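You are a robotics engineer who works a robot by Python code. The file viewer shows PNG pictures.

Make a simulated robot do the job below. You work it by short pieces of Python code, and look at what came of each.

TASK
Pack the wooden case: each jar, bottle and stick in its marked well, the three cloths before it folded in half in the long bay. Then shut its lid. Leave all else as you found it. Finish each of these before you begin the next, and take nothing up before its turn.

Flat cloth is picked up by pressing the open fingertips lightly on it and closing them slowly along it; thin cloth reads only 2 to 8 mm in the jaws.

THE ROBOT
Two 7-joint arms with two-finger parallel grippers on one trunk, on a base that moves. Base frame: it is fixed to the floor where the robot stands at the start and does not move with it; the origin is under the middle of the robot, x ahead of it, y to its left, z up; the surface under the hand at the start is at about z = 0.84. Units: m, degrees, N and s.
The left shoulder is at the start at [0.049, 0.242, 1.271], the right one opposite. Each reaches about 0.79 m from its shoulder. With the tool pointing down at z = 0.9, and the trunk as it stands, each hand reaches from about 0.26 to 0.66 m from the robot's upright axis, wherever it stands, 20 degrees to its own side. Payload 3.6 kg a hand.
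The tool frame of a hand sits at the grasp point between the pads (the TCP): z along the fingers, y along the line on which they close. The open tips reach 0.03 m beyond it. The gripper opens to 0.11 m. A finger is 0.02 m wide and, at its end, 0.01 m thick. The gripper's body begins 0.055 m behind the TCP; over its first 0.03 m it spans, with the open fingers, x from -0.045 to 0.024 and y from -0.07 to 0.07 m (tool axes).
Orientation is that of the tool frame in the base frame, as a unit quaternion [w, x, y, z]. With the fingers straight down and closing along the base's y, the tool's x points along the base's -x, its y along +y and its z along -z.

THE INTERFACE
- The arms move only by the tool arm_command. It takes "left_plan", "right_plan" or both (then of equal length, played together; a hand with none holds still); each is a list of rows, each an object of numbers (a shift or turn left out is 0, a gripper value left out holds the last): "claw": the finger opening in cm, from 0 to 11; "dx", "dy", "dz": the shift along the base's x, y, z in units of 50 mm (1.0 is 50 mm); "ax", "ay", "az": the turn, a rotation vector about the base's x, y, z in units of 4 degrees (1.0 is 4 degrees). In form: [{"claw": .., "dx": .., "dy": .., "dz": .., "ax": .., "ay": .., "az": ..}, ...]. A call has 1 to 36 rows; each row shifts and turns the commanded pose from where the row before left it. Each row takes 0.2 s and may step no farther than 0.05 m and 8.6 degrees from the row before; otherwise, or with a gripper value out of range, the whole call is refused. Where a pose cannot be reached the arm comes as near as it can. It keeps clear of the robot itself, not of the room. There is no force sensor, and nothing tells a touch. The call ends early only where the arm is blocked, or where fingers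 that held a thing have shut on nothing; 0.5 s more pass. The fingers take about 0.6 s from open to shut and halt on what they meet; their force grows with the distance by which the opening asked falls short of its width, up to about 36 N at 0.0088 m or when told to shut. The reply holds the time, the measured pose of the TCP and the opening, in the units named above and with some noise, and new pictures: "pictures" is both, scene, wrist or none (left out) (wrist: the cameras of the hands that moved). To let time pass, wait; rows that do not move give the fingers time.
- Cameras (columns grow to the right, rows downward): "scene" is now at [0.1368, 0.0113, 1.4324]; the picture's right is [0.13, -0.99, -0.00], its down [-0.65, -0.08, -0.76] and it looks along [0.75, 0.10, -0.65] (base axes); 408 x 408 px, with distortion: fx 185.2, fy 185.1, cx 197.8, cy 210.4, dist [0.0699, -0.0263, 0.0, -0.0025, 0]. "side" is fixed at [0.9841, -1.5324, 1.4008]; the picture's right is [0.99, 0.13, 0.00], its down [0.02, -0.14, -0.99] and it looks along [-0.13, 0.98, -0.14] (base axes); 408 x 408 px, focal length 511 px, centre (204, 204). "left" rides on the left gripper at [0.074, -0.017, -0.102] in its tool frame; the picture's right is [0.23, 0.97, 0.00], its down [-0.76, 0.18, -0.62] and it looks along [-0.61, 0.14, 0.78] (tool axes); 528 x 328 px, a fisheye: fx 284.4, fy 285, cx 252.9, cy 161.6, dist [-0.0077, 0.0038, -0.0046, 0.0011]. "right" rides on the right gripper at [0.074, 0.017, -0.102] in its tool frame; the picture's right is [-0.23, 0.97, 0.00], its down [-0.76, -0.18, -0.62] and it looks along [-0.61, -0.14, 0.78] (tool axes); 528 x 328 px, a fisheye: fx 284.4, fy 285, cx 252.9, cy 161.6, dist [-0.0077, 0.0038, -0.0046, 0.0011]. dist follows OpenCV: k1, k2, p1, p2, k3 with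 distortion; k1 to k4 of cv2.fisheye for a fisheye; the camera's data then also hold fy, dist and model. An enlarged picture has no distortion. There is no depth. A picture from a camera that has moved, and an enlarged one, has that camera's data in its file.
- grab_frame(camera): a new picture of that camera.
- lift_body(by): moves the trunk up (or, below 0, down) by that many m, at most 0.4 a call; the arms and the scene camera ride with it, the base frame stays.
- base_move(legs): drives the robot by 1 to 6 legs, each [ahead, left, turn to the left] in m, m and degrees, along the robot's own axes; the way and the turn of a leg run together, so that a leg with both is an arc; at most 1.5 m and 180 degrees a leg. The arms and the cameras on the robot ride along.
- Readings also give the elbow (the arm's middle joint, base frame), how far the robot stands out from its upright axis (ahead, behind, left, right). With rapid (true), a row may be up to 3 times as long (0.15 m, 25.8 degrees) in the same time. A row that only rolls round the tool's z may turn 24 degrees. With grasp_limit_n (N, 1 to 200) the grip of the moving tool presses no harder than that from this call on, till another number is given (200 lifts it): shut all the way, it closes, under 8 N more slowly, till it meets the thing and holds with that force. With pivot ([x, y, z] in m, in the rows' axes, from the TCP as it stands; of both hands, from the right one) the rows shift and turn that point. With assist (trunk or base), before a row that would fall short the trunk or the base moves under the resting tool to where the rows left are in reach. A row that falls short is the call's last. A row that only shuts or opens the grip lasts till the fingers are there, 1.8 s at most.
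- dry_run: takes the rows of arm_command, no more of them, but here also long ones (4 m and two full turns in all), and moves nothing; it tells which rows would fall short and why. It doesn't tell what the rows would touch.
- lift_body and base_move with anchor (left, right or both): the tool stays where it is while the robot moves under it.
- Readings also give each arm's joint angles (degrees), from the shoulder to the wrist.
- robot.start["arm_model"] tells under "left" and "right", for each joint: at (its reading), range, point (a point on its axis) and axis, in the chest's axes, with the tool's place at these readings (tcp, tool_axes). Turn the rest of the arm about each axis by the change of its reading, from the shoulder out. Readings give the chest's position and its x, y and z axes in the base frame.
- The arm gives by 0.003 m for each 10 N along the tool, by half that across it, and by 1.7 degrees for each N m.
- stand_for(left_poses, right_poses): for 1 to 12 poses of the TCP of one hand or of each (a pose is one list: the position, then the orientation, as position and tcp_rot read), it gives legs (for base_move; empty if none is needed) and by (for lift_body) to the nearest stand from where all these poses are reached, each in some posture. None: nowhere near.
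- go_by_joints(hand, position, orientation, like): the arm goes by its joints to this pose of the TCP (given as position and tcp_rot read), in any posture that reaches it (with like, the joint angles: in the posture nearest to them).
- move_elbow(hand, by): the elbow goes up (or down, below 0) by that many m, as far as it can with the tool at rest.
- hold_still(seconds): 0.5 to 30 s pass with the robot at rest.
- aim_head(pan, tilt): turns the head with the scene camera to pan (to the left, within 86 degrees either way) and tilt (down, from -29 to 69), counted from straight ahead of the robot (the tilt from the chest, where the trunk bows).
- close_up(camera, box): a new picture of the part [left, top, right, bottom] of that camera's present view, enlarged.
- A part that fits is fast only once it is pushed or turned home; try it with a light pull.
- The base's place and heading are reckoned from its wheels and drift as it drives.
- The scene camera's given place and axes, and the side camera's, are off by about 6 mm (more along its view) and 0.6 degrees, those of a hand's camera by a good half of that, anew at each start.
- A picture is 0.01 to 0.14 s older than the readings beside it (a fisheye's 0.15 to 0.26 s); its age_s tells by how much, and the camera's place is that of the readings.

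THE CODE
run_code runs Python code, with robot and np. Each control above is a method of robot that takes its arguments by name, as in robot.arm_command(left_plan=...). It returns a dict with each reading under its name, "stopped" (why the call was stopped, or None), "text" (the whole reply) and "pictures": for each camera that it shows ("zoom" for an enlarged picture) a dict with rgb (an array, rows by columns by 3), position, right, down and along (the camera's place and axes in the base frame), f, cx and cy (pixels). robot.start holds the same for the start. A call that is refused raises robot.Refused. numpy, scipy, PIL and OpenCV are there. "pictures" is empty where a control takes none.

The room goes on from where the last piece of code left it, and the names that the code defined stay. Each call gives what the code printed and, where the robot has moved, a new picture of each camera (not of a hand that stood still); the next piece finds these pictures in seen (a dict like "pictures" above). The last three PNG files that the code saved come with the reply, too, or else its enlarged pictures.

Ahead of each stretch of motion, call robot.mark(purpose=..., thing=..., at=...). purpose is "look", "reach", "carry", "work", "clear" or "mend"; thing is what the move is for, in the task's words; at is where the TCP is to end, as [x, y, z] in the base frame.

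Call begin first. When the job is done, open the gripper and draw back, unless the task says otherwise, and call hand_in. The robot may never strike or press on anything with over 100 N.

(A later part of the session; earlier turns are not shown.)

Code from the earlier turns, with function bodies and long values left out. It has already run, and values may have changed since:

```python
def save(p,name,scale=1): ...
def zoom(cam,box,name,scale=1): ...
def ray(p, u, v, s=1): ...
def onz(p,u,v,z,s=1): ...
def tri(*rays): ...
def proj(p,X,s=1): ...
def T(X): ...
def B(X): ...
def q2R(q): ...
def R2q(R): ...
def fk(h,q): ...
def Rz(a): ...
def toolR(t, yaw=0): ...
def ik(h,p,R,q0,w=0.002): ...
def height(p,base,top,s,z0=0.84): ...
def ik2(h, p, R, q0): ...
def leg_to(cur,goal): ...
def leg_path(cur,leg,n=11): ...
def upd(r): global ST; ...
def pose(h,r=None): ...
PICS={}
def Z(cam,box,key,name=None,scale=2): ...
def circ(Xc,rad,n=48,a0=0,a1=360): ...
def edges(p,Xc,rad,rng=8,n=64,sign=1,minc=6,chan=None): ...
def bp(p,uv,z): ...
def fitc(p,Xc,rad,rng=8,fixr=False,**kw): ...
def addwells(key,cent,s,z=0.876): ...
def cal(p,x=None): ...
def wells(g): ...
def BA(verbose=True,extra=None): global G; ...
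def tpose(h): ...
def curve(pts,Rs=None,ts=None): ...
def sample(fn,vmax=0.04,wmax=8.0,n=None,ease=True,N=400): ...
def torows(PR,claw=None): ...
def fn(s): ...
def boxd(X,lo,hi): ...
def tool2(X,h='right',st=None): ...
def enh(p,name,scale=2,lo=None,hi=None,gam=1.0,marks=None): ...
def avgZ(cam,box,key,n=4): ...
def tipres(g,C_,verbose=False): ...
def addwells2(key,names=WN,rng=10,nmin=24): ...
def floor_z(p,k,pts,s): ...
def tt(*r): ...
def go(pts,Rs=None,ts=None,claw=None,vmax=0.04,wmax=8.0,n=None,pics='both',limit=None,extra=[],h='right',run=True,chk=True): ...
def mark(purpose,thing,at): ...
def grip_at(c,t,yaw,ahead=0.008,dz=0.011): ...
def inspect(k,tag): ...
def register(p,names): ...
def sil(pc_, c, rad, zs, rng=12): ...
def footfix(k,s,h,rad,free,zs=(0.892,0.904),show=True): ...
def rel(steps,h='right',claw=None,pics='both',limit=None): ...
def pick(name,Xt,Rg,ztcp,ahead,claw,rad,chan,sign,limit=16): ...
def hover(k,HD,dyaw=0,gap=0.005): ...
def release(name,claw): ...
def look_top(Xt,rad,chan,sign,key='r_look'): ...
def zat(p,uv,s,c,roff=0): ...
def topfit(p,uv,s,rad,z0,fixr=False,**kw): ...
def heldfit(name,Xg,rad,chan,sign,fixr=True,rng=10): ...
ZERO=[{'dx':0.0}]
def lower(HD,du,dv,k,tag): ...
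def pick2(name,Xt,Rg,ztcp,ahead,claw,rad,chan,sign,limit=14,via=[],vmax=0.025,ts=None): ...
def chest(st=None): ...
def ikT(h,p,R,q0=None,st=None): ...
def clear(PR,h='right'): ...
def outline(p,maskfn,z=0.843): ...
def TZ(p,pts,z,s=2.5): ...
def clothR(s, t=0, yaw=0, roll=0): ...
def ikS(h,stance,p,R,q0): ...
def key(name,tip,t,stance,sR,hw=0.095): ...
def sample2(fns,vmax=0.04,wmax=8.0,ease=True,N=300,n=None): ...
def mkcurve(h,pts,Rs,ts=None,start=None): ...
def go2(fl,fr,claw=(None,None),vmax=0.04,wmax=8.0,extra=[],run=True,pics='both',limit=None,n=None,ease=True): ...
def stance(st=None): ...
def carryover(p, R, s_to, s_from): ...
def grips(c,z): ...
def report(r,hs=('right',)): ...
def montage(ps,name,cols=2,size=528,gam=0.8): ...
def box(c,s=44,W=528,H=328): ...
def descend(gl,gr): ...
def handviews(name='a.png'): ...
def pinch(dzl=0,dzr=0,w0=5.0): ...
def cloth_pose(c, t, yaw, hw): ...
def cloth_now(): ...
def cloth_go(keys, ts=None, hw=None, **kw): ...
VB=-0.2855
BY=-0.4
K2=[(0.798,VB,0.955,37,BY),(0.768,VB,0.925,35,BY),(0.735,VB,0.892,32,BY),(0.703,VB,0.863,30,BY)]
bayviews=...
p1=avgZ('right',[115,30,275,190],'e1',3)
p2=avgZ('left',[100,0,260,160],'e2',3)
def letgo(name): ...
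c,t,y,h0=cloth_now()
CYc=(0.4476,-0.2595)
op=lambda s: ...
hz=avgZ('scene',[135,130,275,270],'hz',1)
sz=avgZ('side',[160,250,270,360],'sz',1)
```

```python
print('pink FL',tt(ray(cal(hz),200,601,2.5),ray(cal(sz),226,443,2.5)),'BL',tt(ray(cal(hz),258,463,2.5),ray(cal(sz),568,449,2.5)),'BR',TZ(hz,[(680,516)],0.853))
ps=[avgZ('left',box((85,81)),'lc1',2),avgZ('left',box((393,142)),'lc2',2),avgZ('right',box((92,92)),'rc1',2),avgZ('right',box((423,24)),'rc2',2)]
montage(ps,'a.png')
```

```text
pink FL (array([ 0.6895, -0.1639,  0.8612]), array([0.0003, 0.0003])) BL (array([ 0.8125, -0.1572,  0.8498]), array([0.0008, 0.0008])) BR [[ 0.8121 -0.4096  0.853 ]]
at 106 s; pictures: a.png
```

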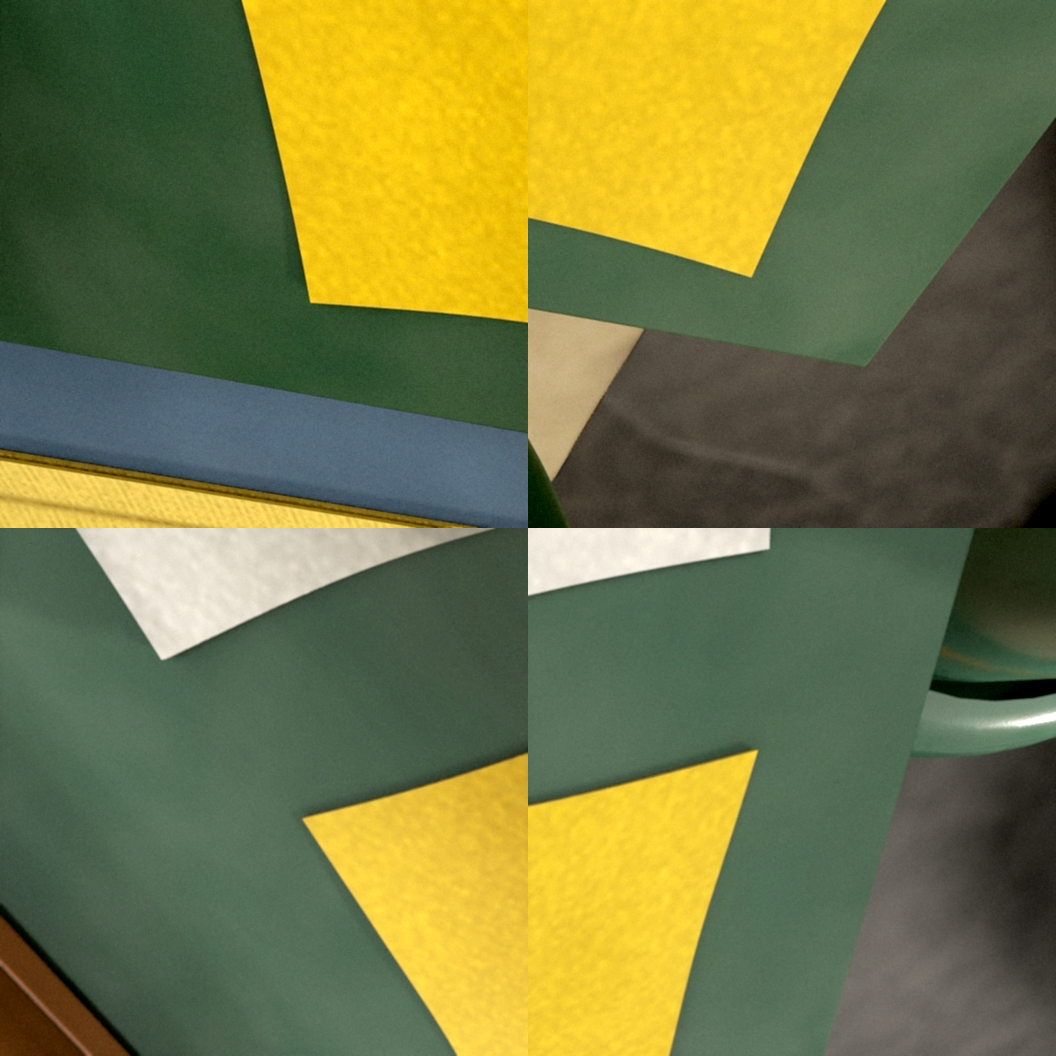

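```python
def sidemid(k1,q1,k2,q2):
    f=lambda z:(T(onz(cal(PICS[k1]),*q1,z)),T(onz(cal(PICS[k2]),*q2,z)))
    L=[np.linalg.norm(np.subtract(*f(z))) for z in (0.835,0.85)]
    z=0.835+0.015*(L[0]-0.25)/(L[0]-L[1]); a,b=f(z); print(a,b); return (a+b)/2
ml=sidemid('lc1',(310,303),'lc2',(752-528,277)); mr=sidemid('rc1',(302,818-528),'rc2',(758-528,749-528)); print(ml,mr)
d=Rz(-1.7)@np.array([0,0.025,0])
gl=ml-d; gr=mr+d; gl[2]=ml[2]+0.028; gr[2]=mr[2]+0.027; print(gl,gr)
Rc0=clothR(-1,0,-1.7)
if abs(gl[2]-0.87)<0.003 and abs(gr[2]-0.87)<0.003:
    mark('reach','yellow cloth',gr)
    r=descend(gl,gr); handviews()
```

```text
[ 0.5733 -0.1415  0.8422] [ 0.3234 -0.1345  0.8422]
[ 0.5688 -0.3879  0.8414] [ 0.3189 -0.3789  0.8414]
[ 0.4484 -0.138   0.8422] [ 0.4439 -0.3834  0.8414]
[ 0.4476 -0.163   0.8702] [ 0.4446 -0.3584  0.8684]
stopped: None t 107.7
left [ 0.4479 -0.1627  0.8733] tilt 0.11 ydir [-1.     0.029  0.001] w 0.0501 [72.6, 46.9, -102.7, 109.9, -139.0, 82.1, -53.6]
right [ 0.4442 -0.3585  0.872 ] tilt 0.23 ydir [-1.     0.029 -0.002] w 0.0501 [70.6, 8.5, -102.3, 94.6, -143.3, 92.6, 163.6]
chest [ 0.1286 -0.421   1.2725]
at 108 s; pictures: scene, right, left, side, a.png
```

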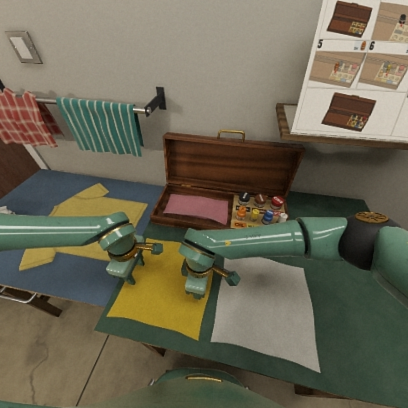

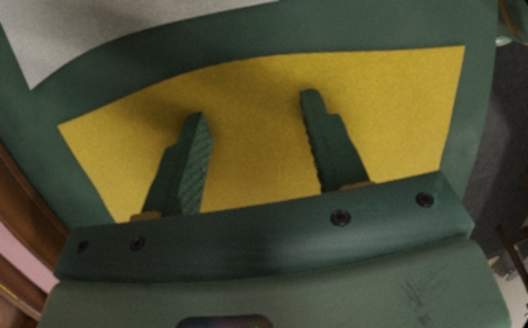

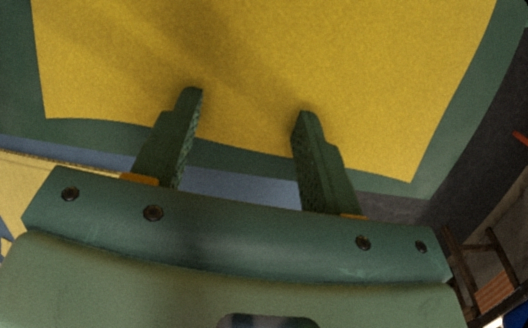

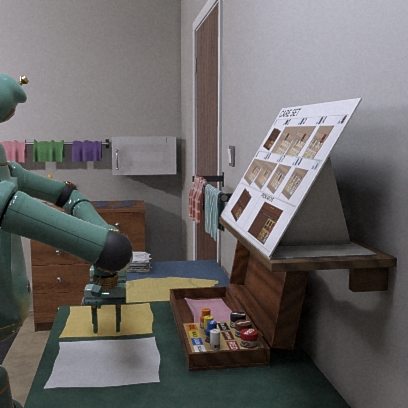

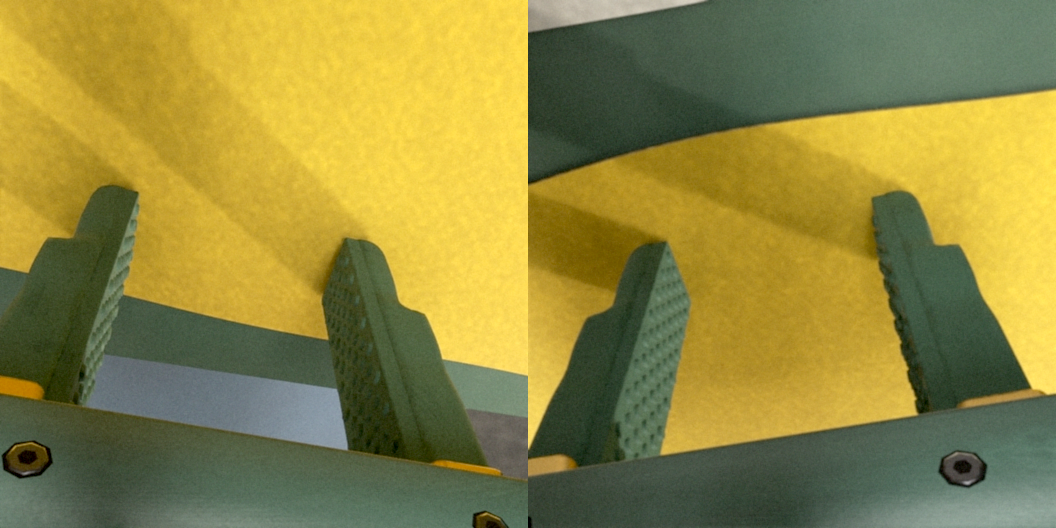

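```python
mark('work','yellow cloth',tpose('right')[0])
r=pinch(0.0006,0.001)
handviews()
```

```text
stopped: None t 110.0
left [ 0.4489 -0.1631  0.8734] tilt 0.32 ydir [-0.999  0.031 -0.006] w 0.0023 [72.6, 47.1, -102.6, 110.1, -139.2, 81.8, -53.5]
right [ 0.4443 -0.3582  0.872 ] tilt 0.32 ydir [-1.     0.03   0.006] w 0.0023 [70.5, 8.6, -102.0, 94.7, -143.0, 92.4, 163.5]
chest [ 0.1295 -0.4209  1.2722]
at 110 s; pictures: scene, right, left, side, a.png
```

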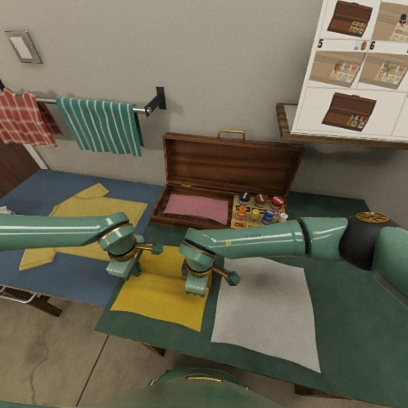

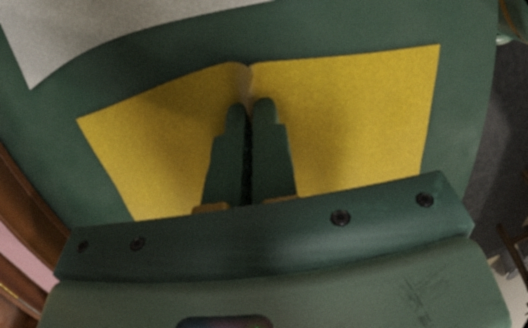

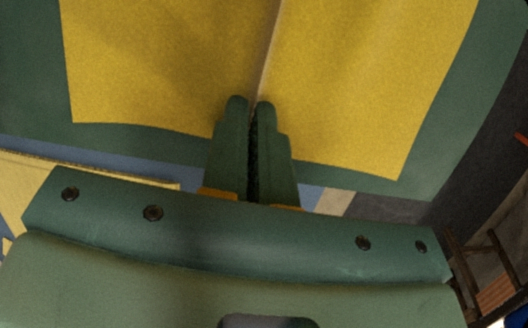

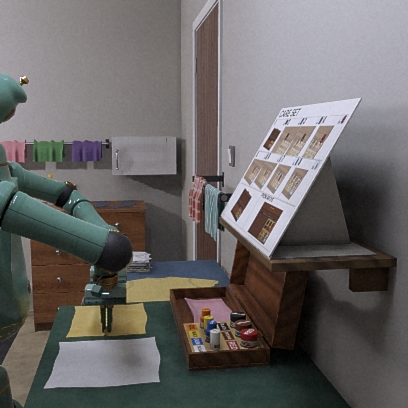

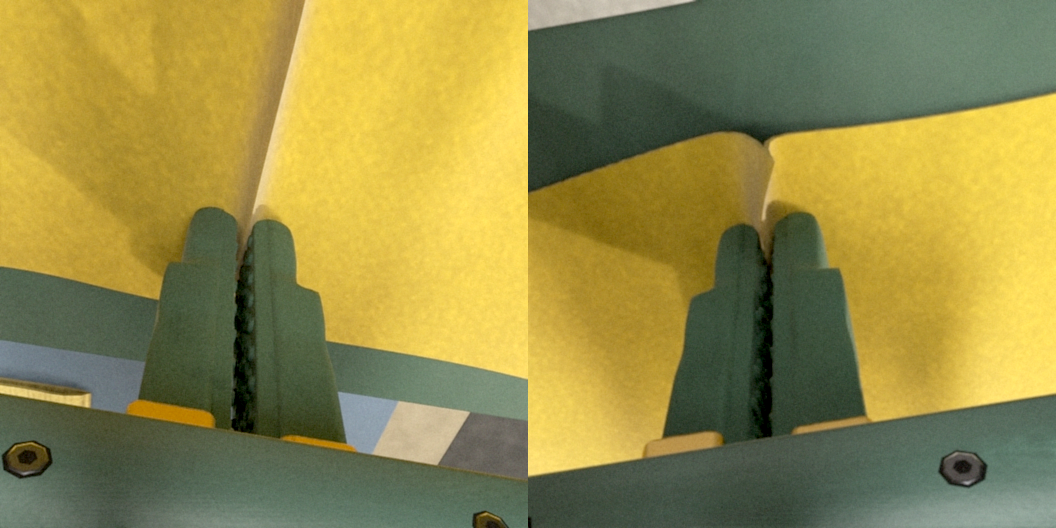

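```python
c,t,y,h0=cloth_now(); print(c,t,y,h0)
mark('carry','yellow cloth',[0.787,VB-0.1,1.003])
K1=[(c[0],c[1],0.92,0,y),(c[0]+0.03,c[1]-0.003,0.985,7,y),(0.57,-0.277,1.014,19,-0.8),(0.67,VB,1.017,28,BY),(0.77,VB,1.005,36,BY),(0.806,VB,0.979,38,BY)]
r=cloth_go(K1,vmax=0.033,extra=ZERO)
bayviews()
```

```text
[ 0.4466 -0.2607  0.8427] 0.00011404130802273334 -1.467740350990488 0.09758637757583453
rows 18 clear [0.224 0.282 0.027] [0.07  0.095 0.028]
stopped: None t 114.0
left [ 0.788  -0.188   1.0003] tilt 37.51 ydir [-0.793  0.003 -0.609] w 0.0023 [80.9, 15.3, -86.3, 50.0, -137.1, 57.5, -69.0]
right [ 0.787  -0.3833  0.9999] tilt 38.07 ydir [-0.787  0.004 -0.617] w 0.0023 [85.1, 1.4, -98.5, 47.6, -146.9, 69.4, 140.5]
chest [ 0.1301 -0.4206  1.2726]
at 114 s; pictures: scene, right, left, side, a.png, b.png, c.png
```

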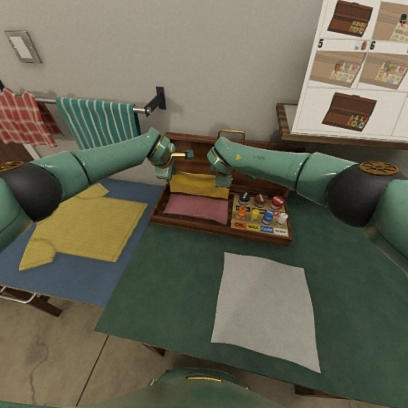

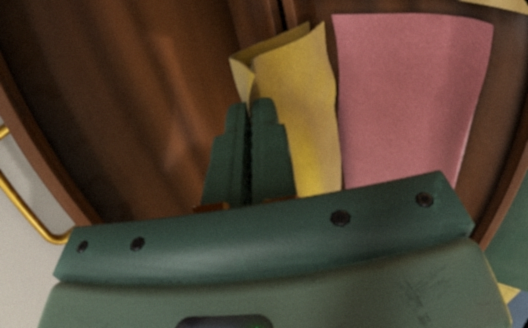

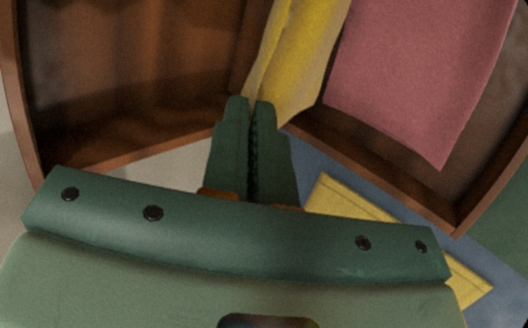

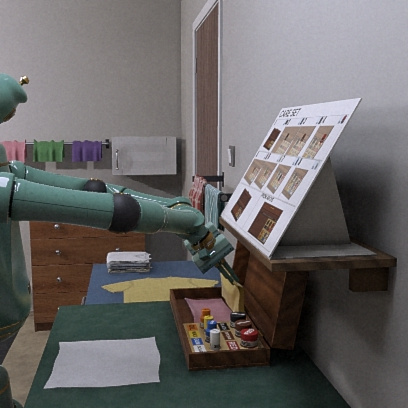

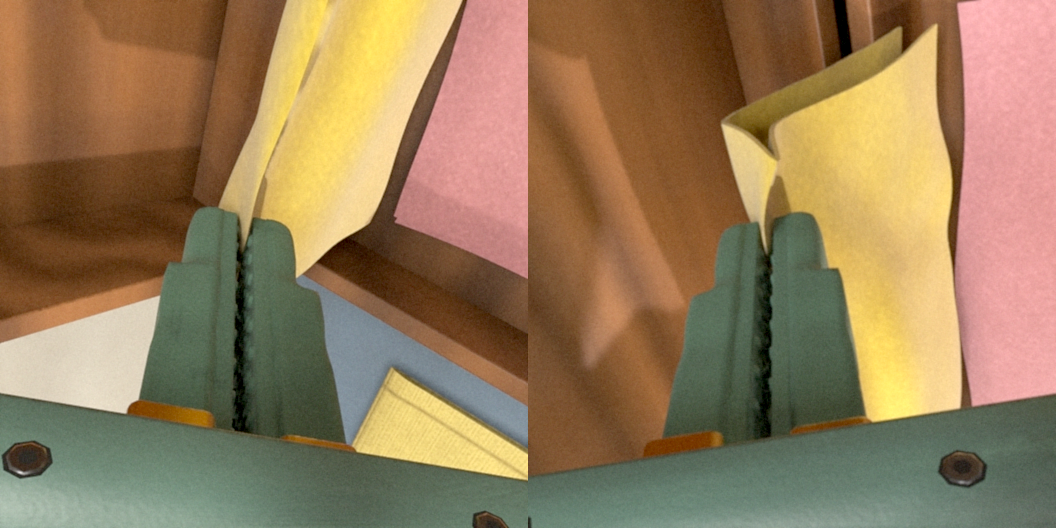

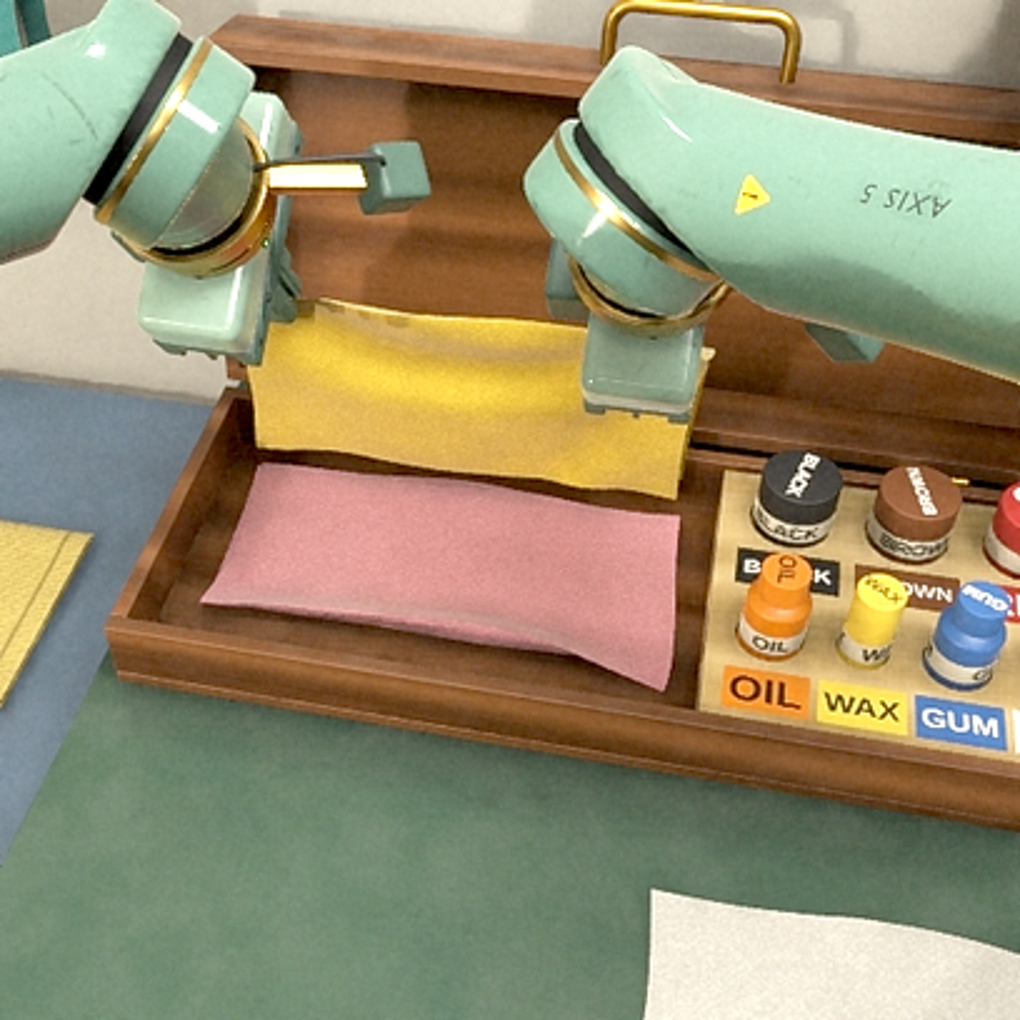

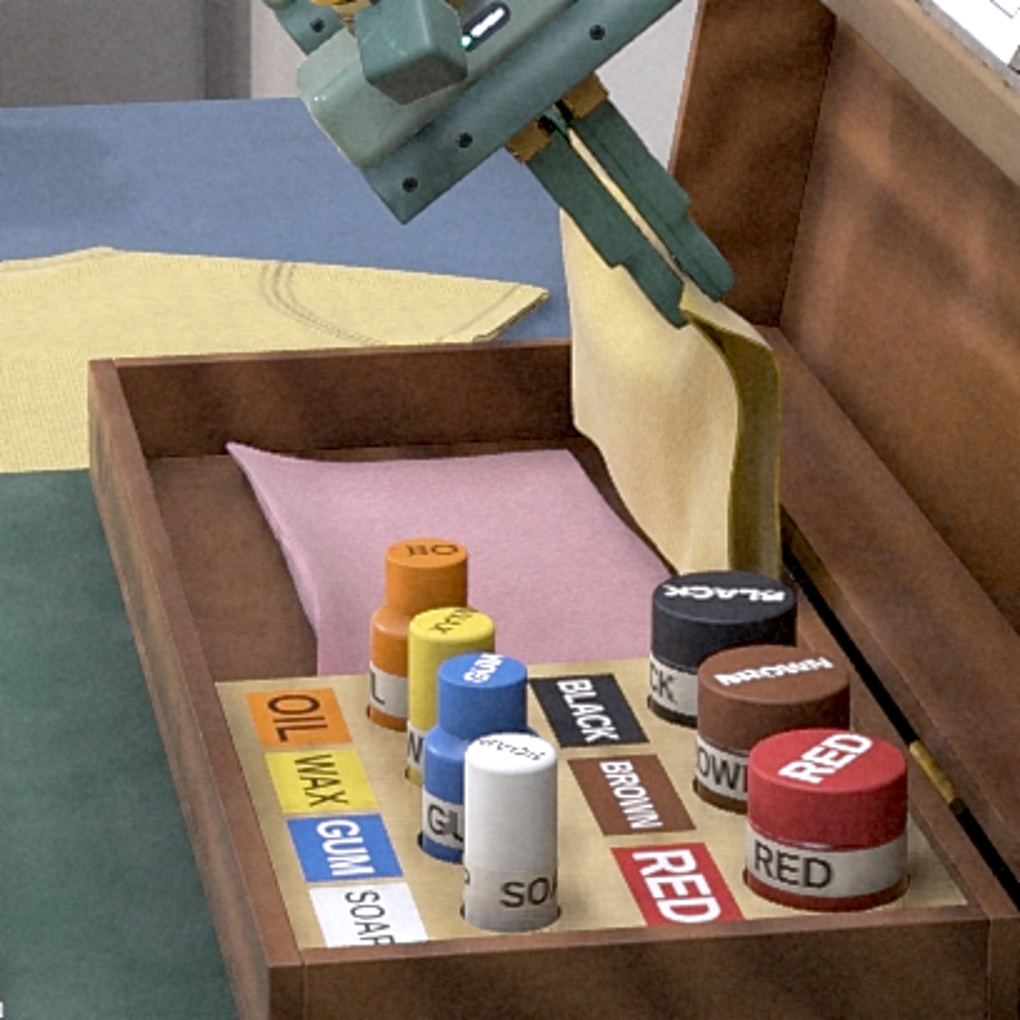

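```python
mark('work','yellow cloth',[0.686,VB-0.1,0.894])
K2=[(0.796,VB,0.959,37,BY),(0.766,VB,0.929,35,BY),(0.733,VB,0.896,33,BY),(0.700,VB,0.868,31,BY)]
r=cloth_go(K2,vmax=0.018,extra=ZERO)
bayviews()
p1=avgZ('right',[115,30,275,190],'e1',2); p2=avgZ('left',[100,0,260,160],'e2',2); montage([p2,p1],'a.png',gam=0.7)
```

```text
rows 11 clear [0.227 0.281 0.027] [0.08  0.096 0.028]
stopped: None t 117.0
left [ 0.6847 -0.1869  0.8936] tilt 31.25 ydir [-0.855  0.005 -0.519] w 0.0023 [69.7, 27.1, -89.8, 73.2, -150.1, 59.9, -53.2]
right [ 0.6841 -0.3831  0.8937] tilt 31.22 ydir [-0.855  0.011 -0.518] w 0.0023 [76.0, 7.2, -103.2, 66.9, -156.1, 74.1, 155.9]
chest [ 0.13   -0.4207  1.2732]
at 117 s; pictures: scene, right, left, side, b.png, c.png, a.png
```

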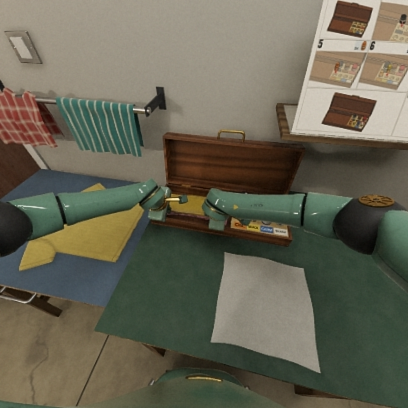

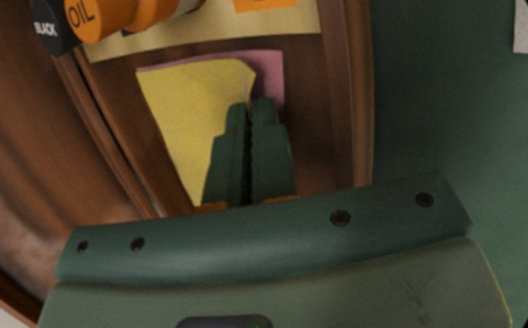

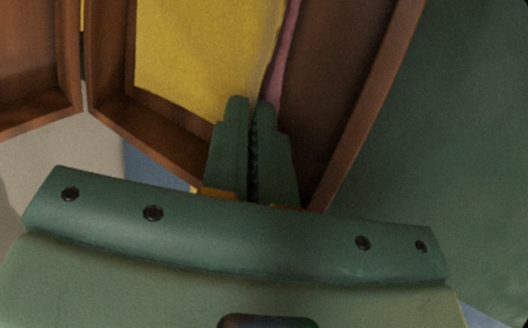

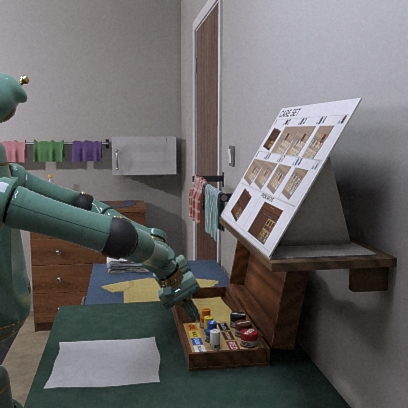

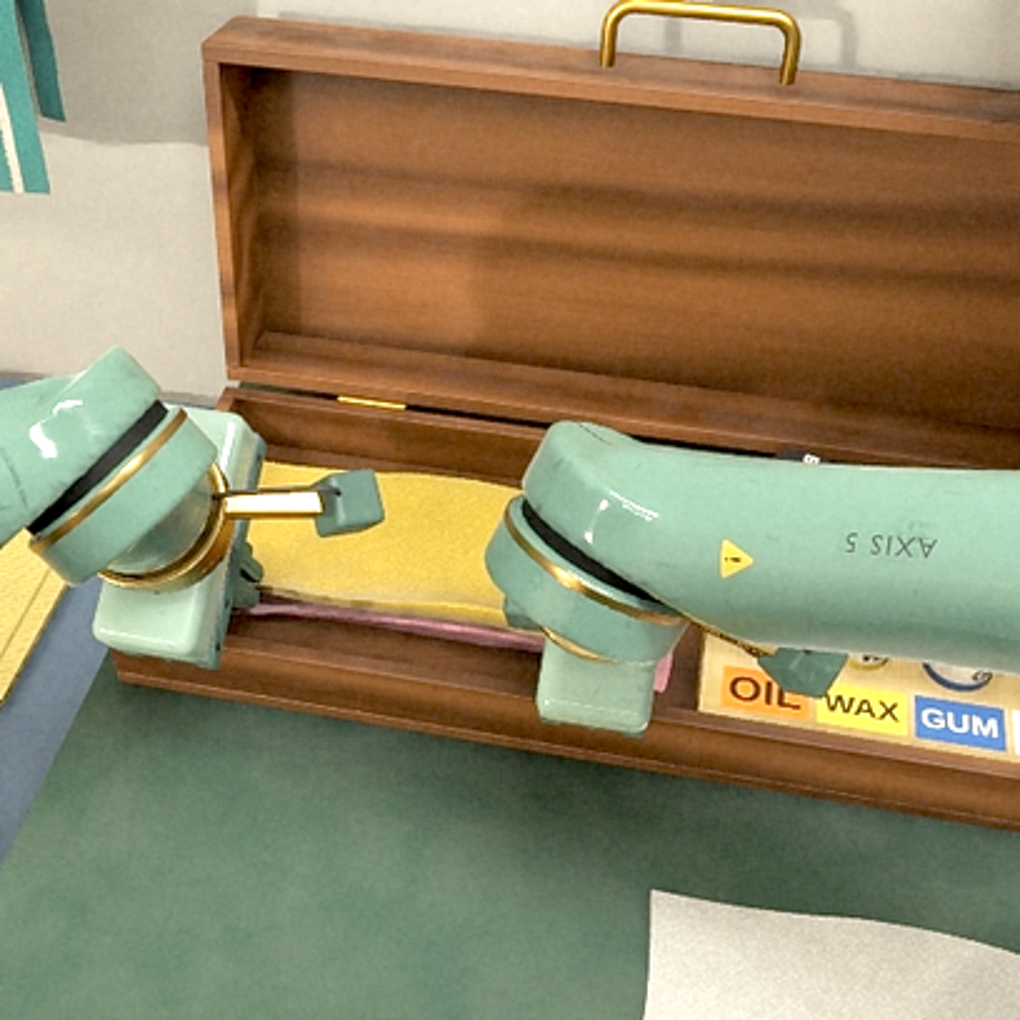

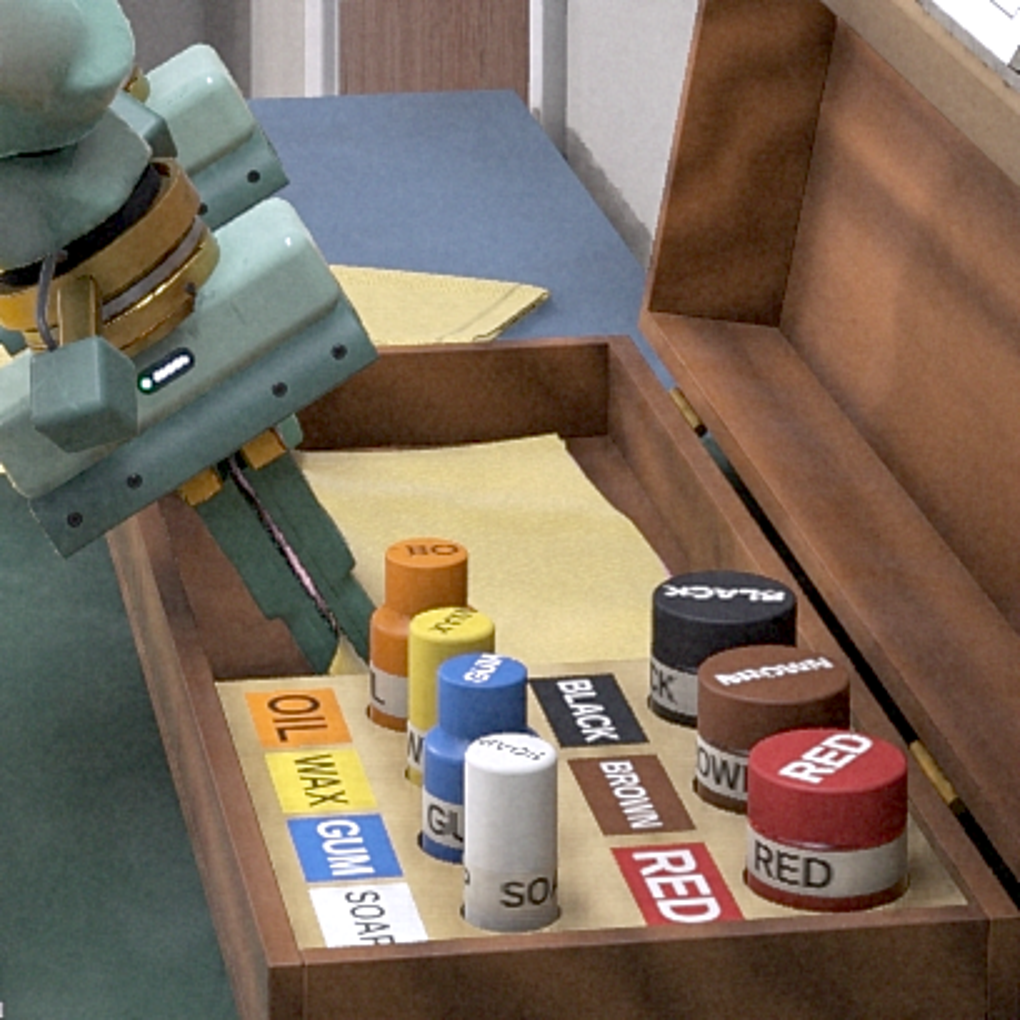

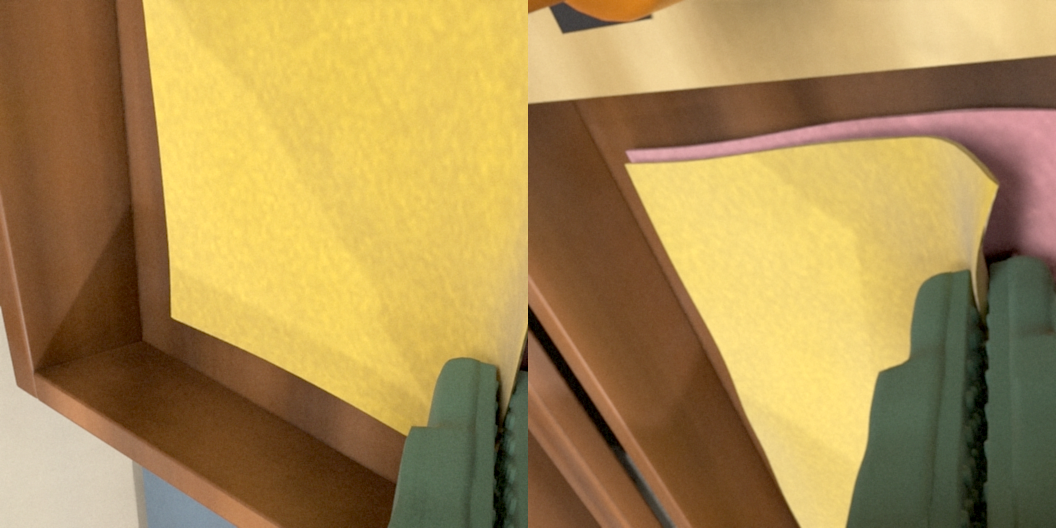

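```python
letgo('yellow cloth')
c,t,y,h0=cloth_now(); CW=(0.4450,-0.5400)
mark('reach','white cloth',[0.442,-0.639,0.872])
r=cloth_go([(c[0]-0.018,c[1],c[2]+0.032,30,y),(0.62,-0.31,0.935,22,-0.8),(0.49,-0.48,0.92,6,-1.5),(CW[0],CW[1],0.893,0,-1.7)],hw=0.098,claw=(op,op),vmax=0.04,extra=ZERO*2)
hz=avgZ('scene',[135,130,275,270],'hz',1); enh(hz,'b.png',2.5,gam=0.7)
sz=avgZ('side',[160,250,270,360],'sz',1); enh(sz,'c.png',2.5,gam=0.7)
ps=[avgZ('left',box((85,81)),'lc1',2),avgZ('left',box((393,142)),'lc2',2),avgZ('right',box((92,92)),'rc1',2),avgZ('right',box((423,24)),'rc2',2)]
montage(ps,'a.png')
```

```text
stopped: None t 117.7
left [ 0.6852 -0.1867  0.894 ] tilt 31.07 ydir [-0.857  0.004 -0.516] w 0.0154 [69.8, 27.0, -89.8, 73.1, -149.9, 59.9, -53.3]
right [ 0.684  -0.3831  0.8936] tilt 31.11 ydir [-0.856  0.012 -0.517] w 0.0152 [76.0, 7.2, -103.2, 66.9, -156.1, 74.1, 155.9]
chest [ 0.13   -0.4207  1.2732]
rows 14 clear [0.23  0.242 0.111] [0.183 0.169 0.112]
stopped: None t 120.7
left [ 0.4474 -0.4431  0.923 ] tilt 0.11 ydir [-1.     0.031  0.001] w 0.0504 [74.1, 1.3, -98.2, 94.0, -142.2, 100.4, -35.2]
right [ 0.4414 -0.6385  0.9227] tilt 0.26 ydir [-1.     0.02   0.001] w 0.0501 [80.2, 63.3, -109.4, 130.8, -141.4, 83.6, 148.4]
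chest [ 0.1299 -0.4208  1.2728]
at 121 s; pictures: scene, right, left, side, b.png, c.png, a.png
```

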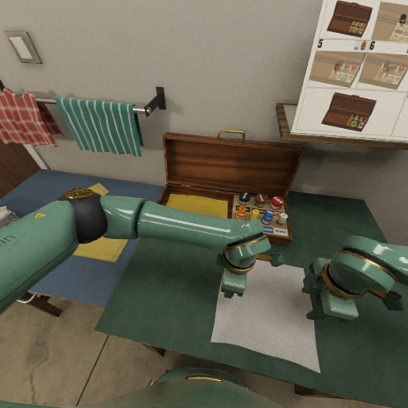

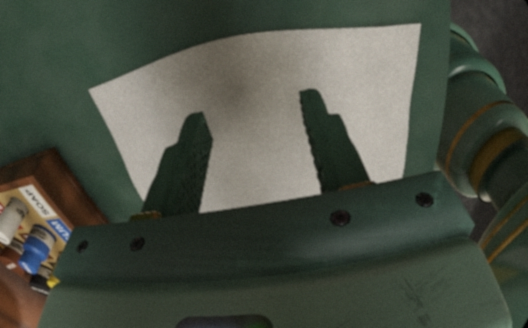

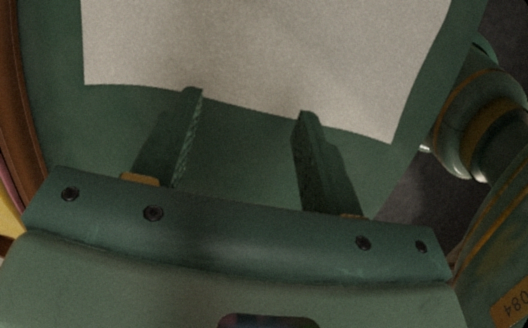

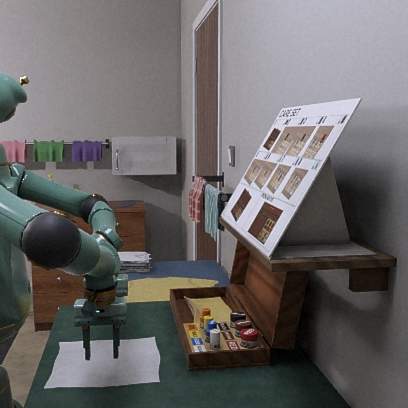

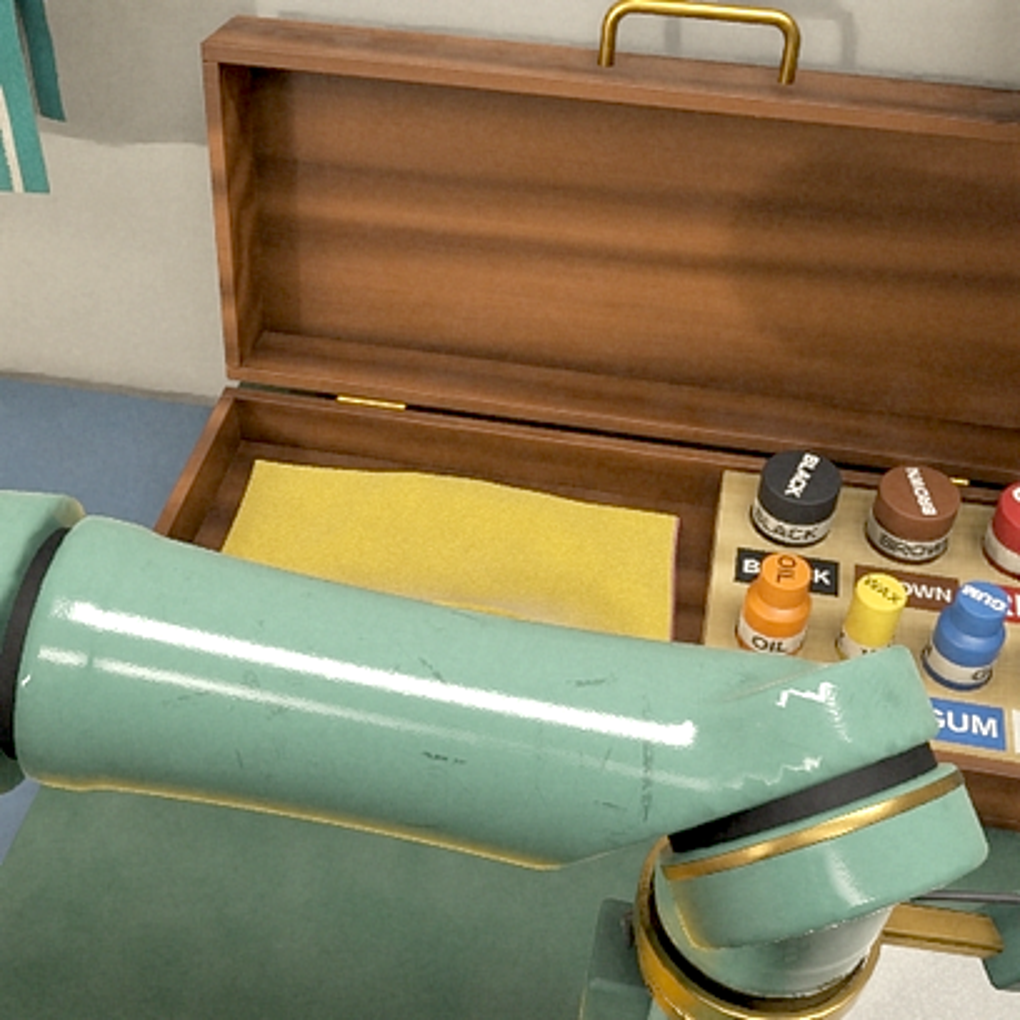

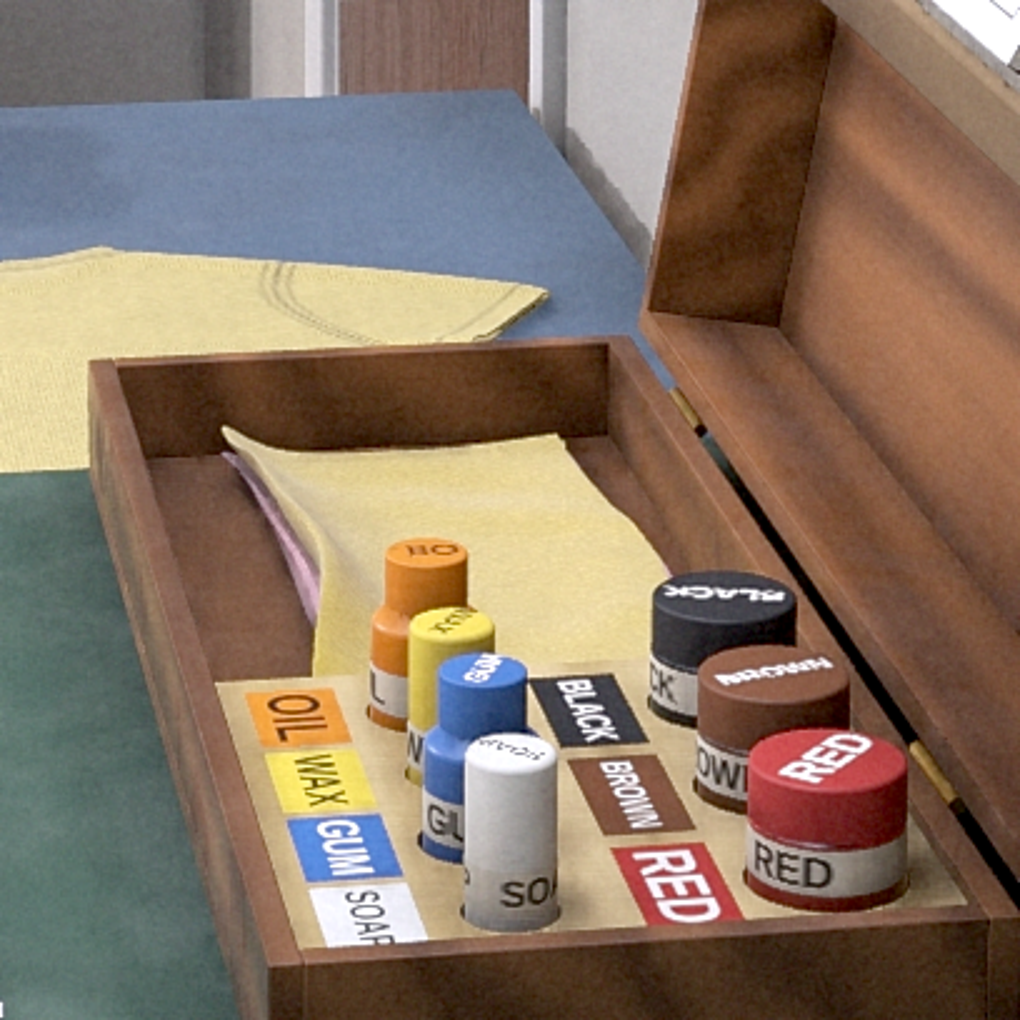

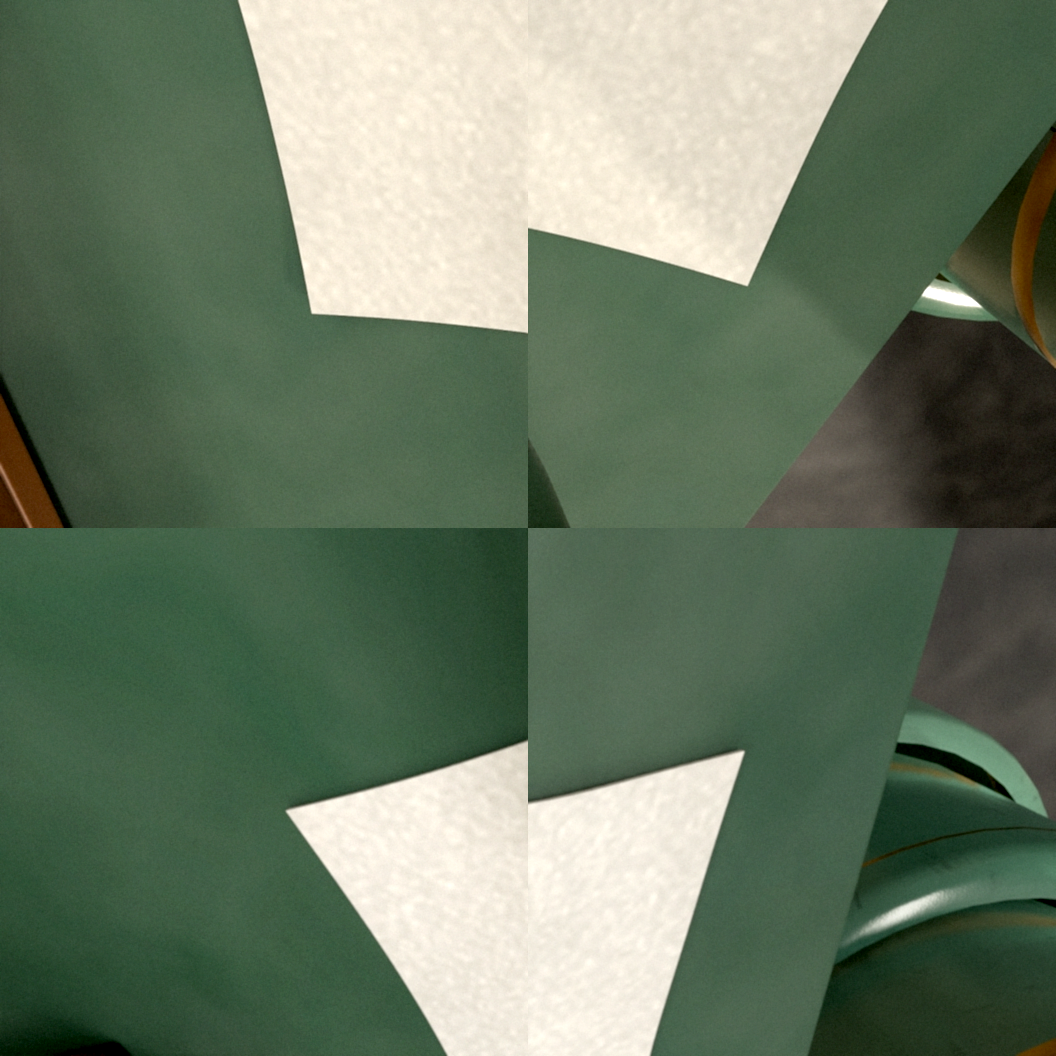

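```python
ml=sidemid('lc1',(311,314),'lc2',(748-528,286)); mr=sidemid('rc1',(286,810-528),'rc2',(745-528,750-528)); print(ml,mr)
gl=ml-d; gr=mr+d; gl[2]=0.8704; gr[2]=0.8692; print(gl,gr)
if abs(ml[2]-0.8425)<0.002 and abs(mr[2]-0.8425)<0.002:
    mark('reach','white cloth',gr)
    r=descend(gl,gr)
    el=tpose('left')[0][2]-gl[2]; er=tpose('right')[0][2]-gr[2]; print(el,er)
    if 0.0013<el<0.0045 and 0.0013<er<0.0045:
        mark('work','white cloth',tpose('right')[0])
        r=pinch(max(0,el-0.0026),max(0,er-0.0026))
    handviews()
```

```text
[ 0.5699 -0.4217  0.843 ] [ 0.32   -0.4143  0.843 ]
[ 0.5676 -0.6689  0.8411] [ 0.3178 -0.6598  0.8411]
[ 0.4449 -0.418   0.843 ] [ 0.4427 -0.6643  0.8411]
[ 0.4442 -0.443   0.8704] [ 0.4434 -0.6393  0.8692]
stopped: None t 122.0
left [ 0.4447 -0.4427  0.8732] tilt 0.16 ydir [-1.     0.031 -0.   ] w 0.0504 [70.0, 0.3, -102.4, 88.6, -142.9, 93.4, -33.9]
right [ 0.4437 -0.639   0.8713] tilt 0.34 ydir [-1.     0.03  -0.004] w 0.0501 [74.8, 59.2, -112.4, 123.7, -144.9, 76.8, 152.3]
chest [ 0.1291 -0.4205  1.2726]
0.0028000000000000247 0.0020999999999999908
stopped: None t 125.2
left [ 0.4451 -0.443   0.8732] tilt 0.36 ydir [-1.     0.03  -0.005] w 0.0023 [70.0, 0.5, -102.4, 89.0, -143.2, 93.1, -33.6]
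right [ 0.4437 -0.6386  0.8713] tilt 0.47 ydir [-0.999  0.033 -0.003] w 0.0023 [74.7, 59.1, -112.3, 123.7, -145.0, 77.0, 152.5]
chest [ 0.1292 -0.4208  1.2725]
at 125 s; pictures: scene, right, left, side, a.png
```

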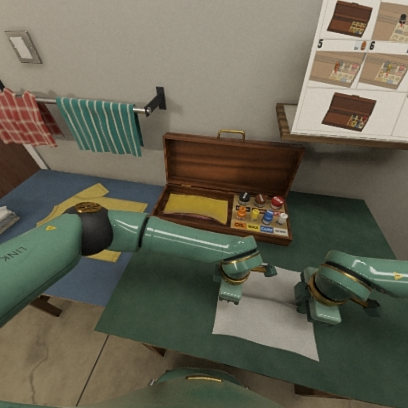

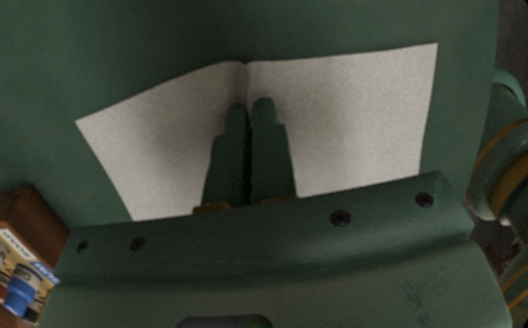

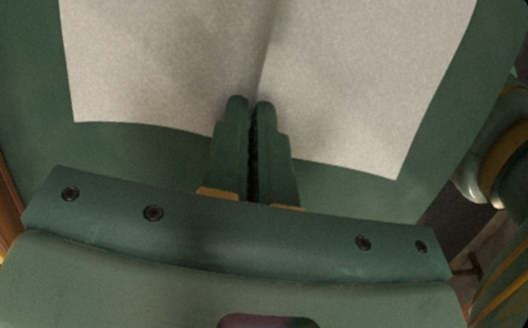

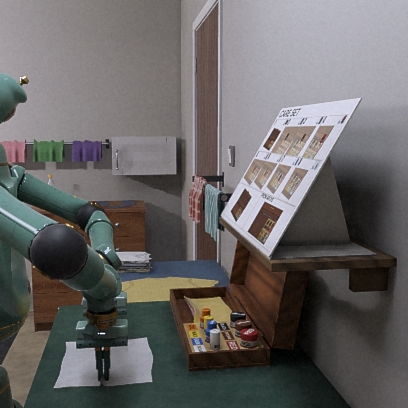

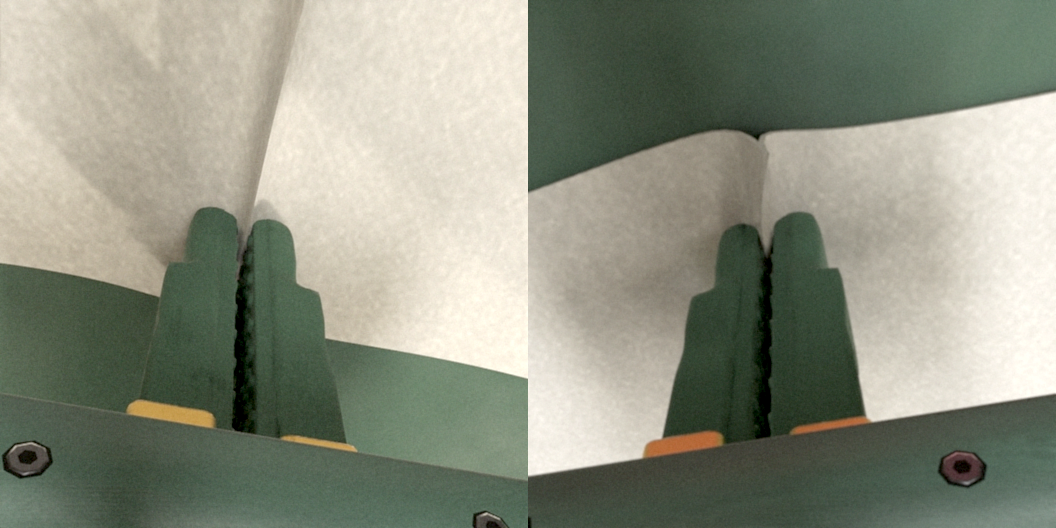

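```python
c,t,y,h0=cloth_now(); print(c,t,y,h0)
mark('carry','white cloth',[0.787,VB-0.1,1.006])
K1=[(c[0],c[1],0.92,0,y),(c[0]+0.022,c[1]+0.025,0.982,6,y),(0.54,-0.37,1.016,17,-0.8),(0.66,VB-0.003,1.02,28,BY),(0.77,VB,1.009,36,BY),(0.806,VB,0.984,38,BY)]
r=cloth_go(K1,vmax=0.035,extra=ZERO)
bayviews()
```

```text
[ 0.4445 -0.541   0.8423] 0.2358665467160932 -0.44513382789617373 0.09787310575717466
rows 21 clear [0.223 0.244 0.028] [0.068 0.094 0.029]
stopped: None t 129.9
left [ 0.7879 -0.1873  1.0045] tilt 37.5 ydir [-0.793  0.008 -0.609] w 0.0023 [81.5, 15.5, -87.2, 50.4, -136.7, 57.6, -68.7]
right [ 0.7872 -0.3831  1.0056] tilt 37.66 ydir [-0.792  0.011 -0.611] w 0.0023 [84.8, 2.0, -96.3, 48.2, -147.7, 70.3, 139.1]
chest [ 0.13   -0.4206  1.2733]
at 130 s; pictures: scene, right, left, side, a.png, b.png, c.png
```

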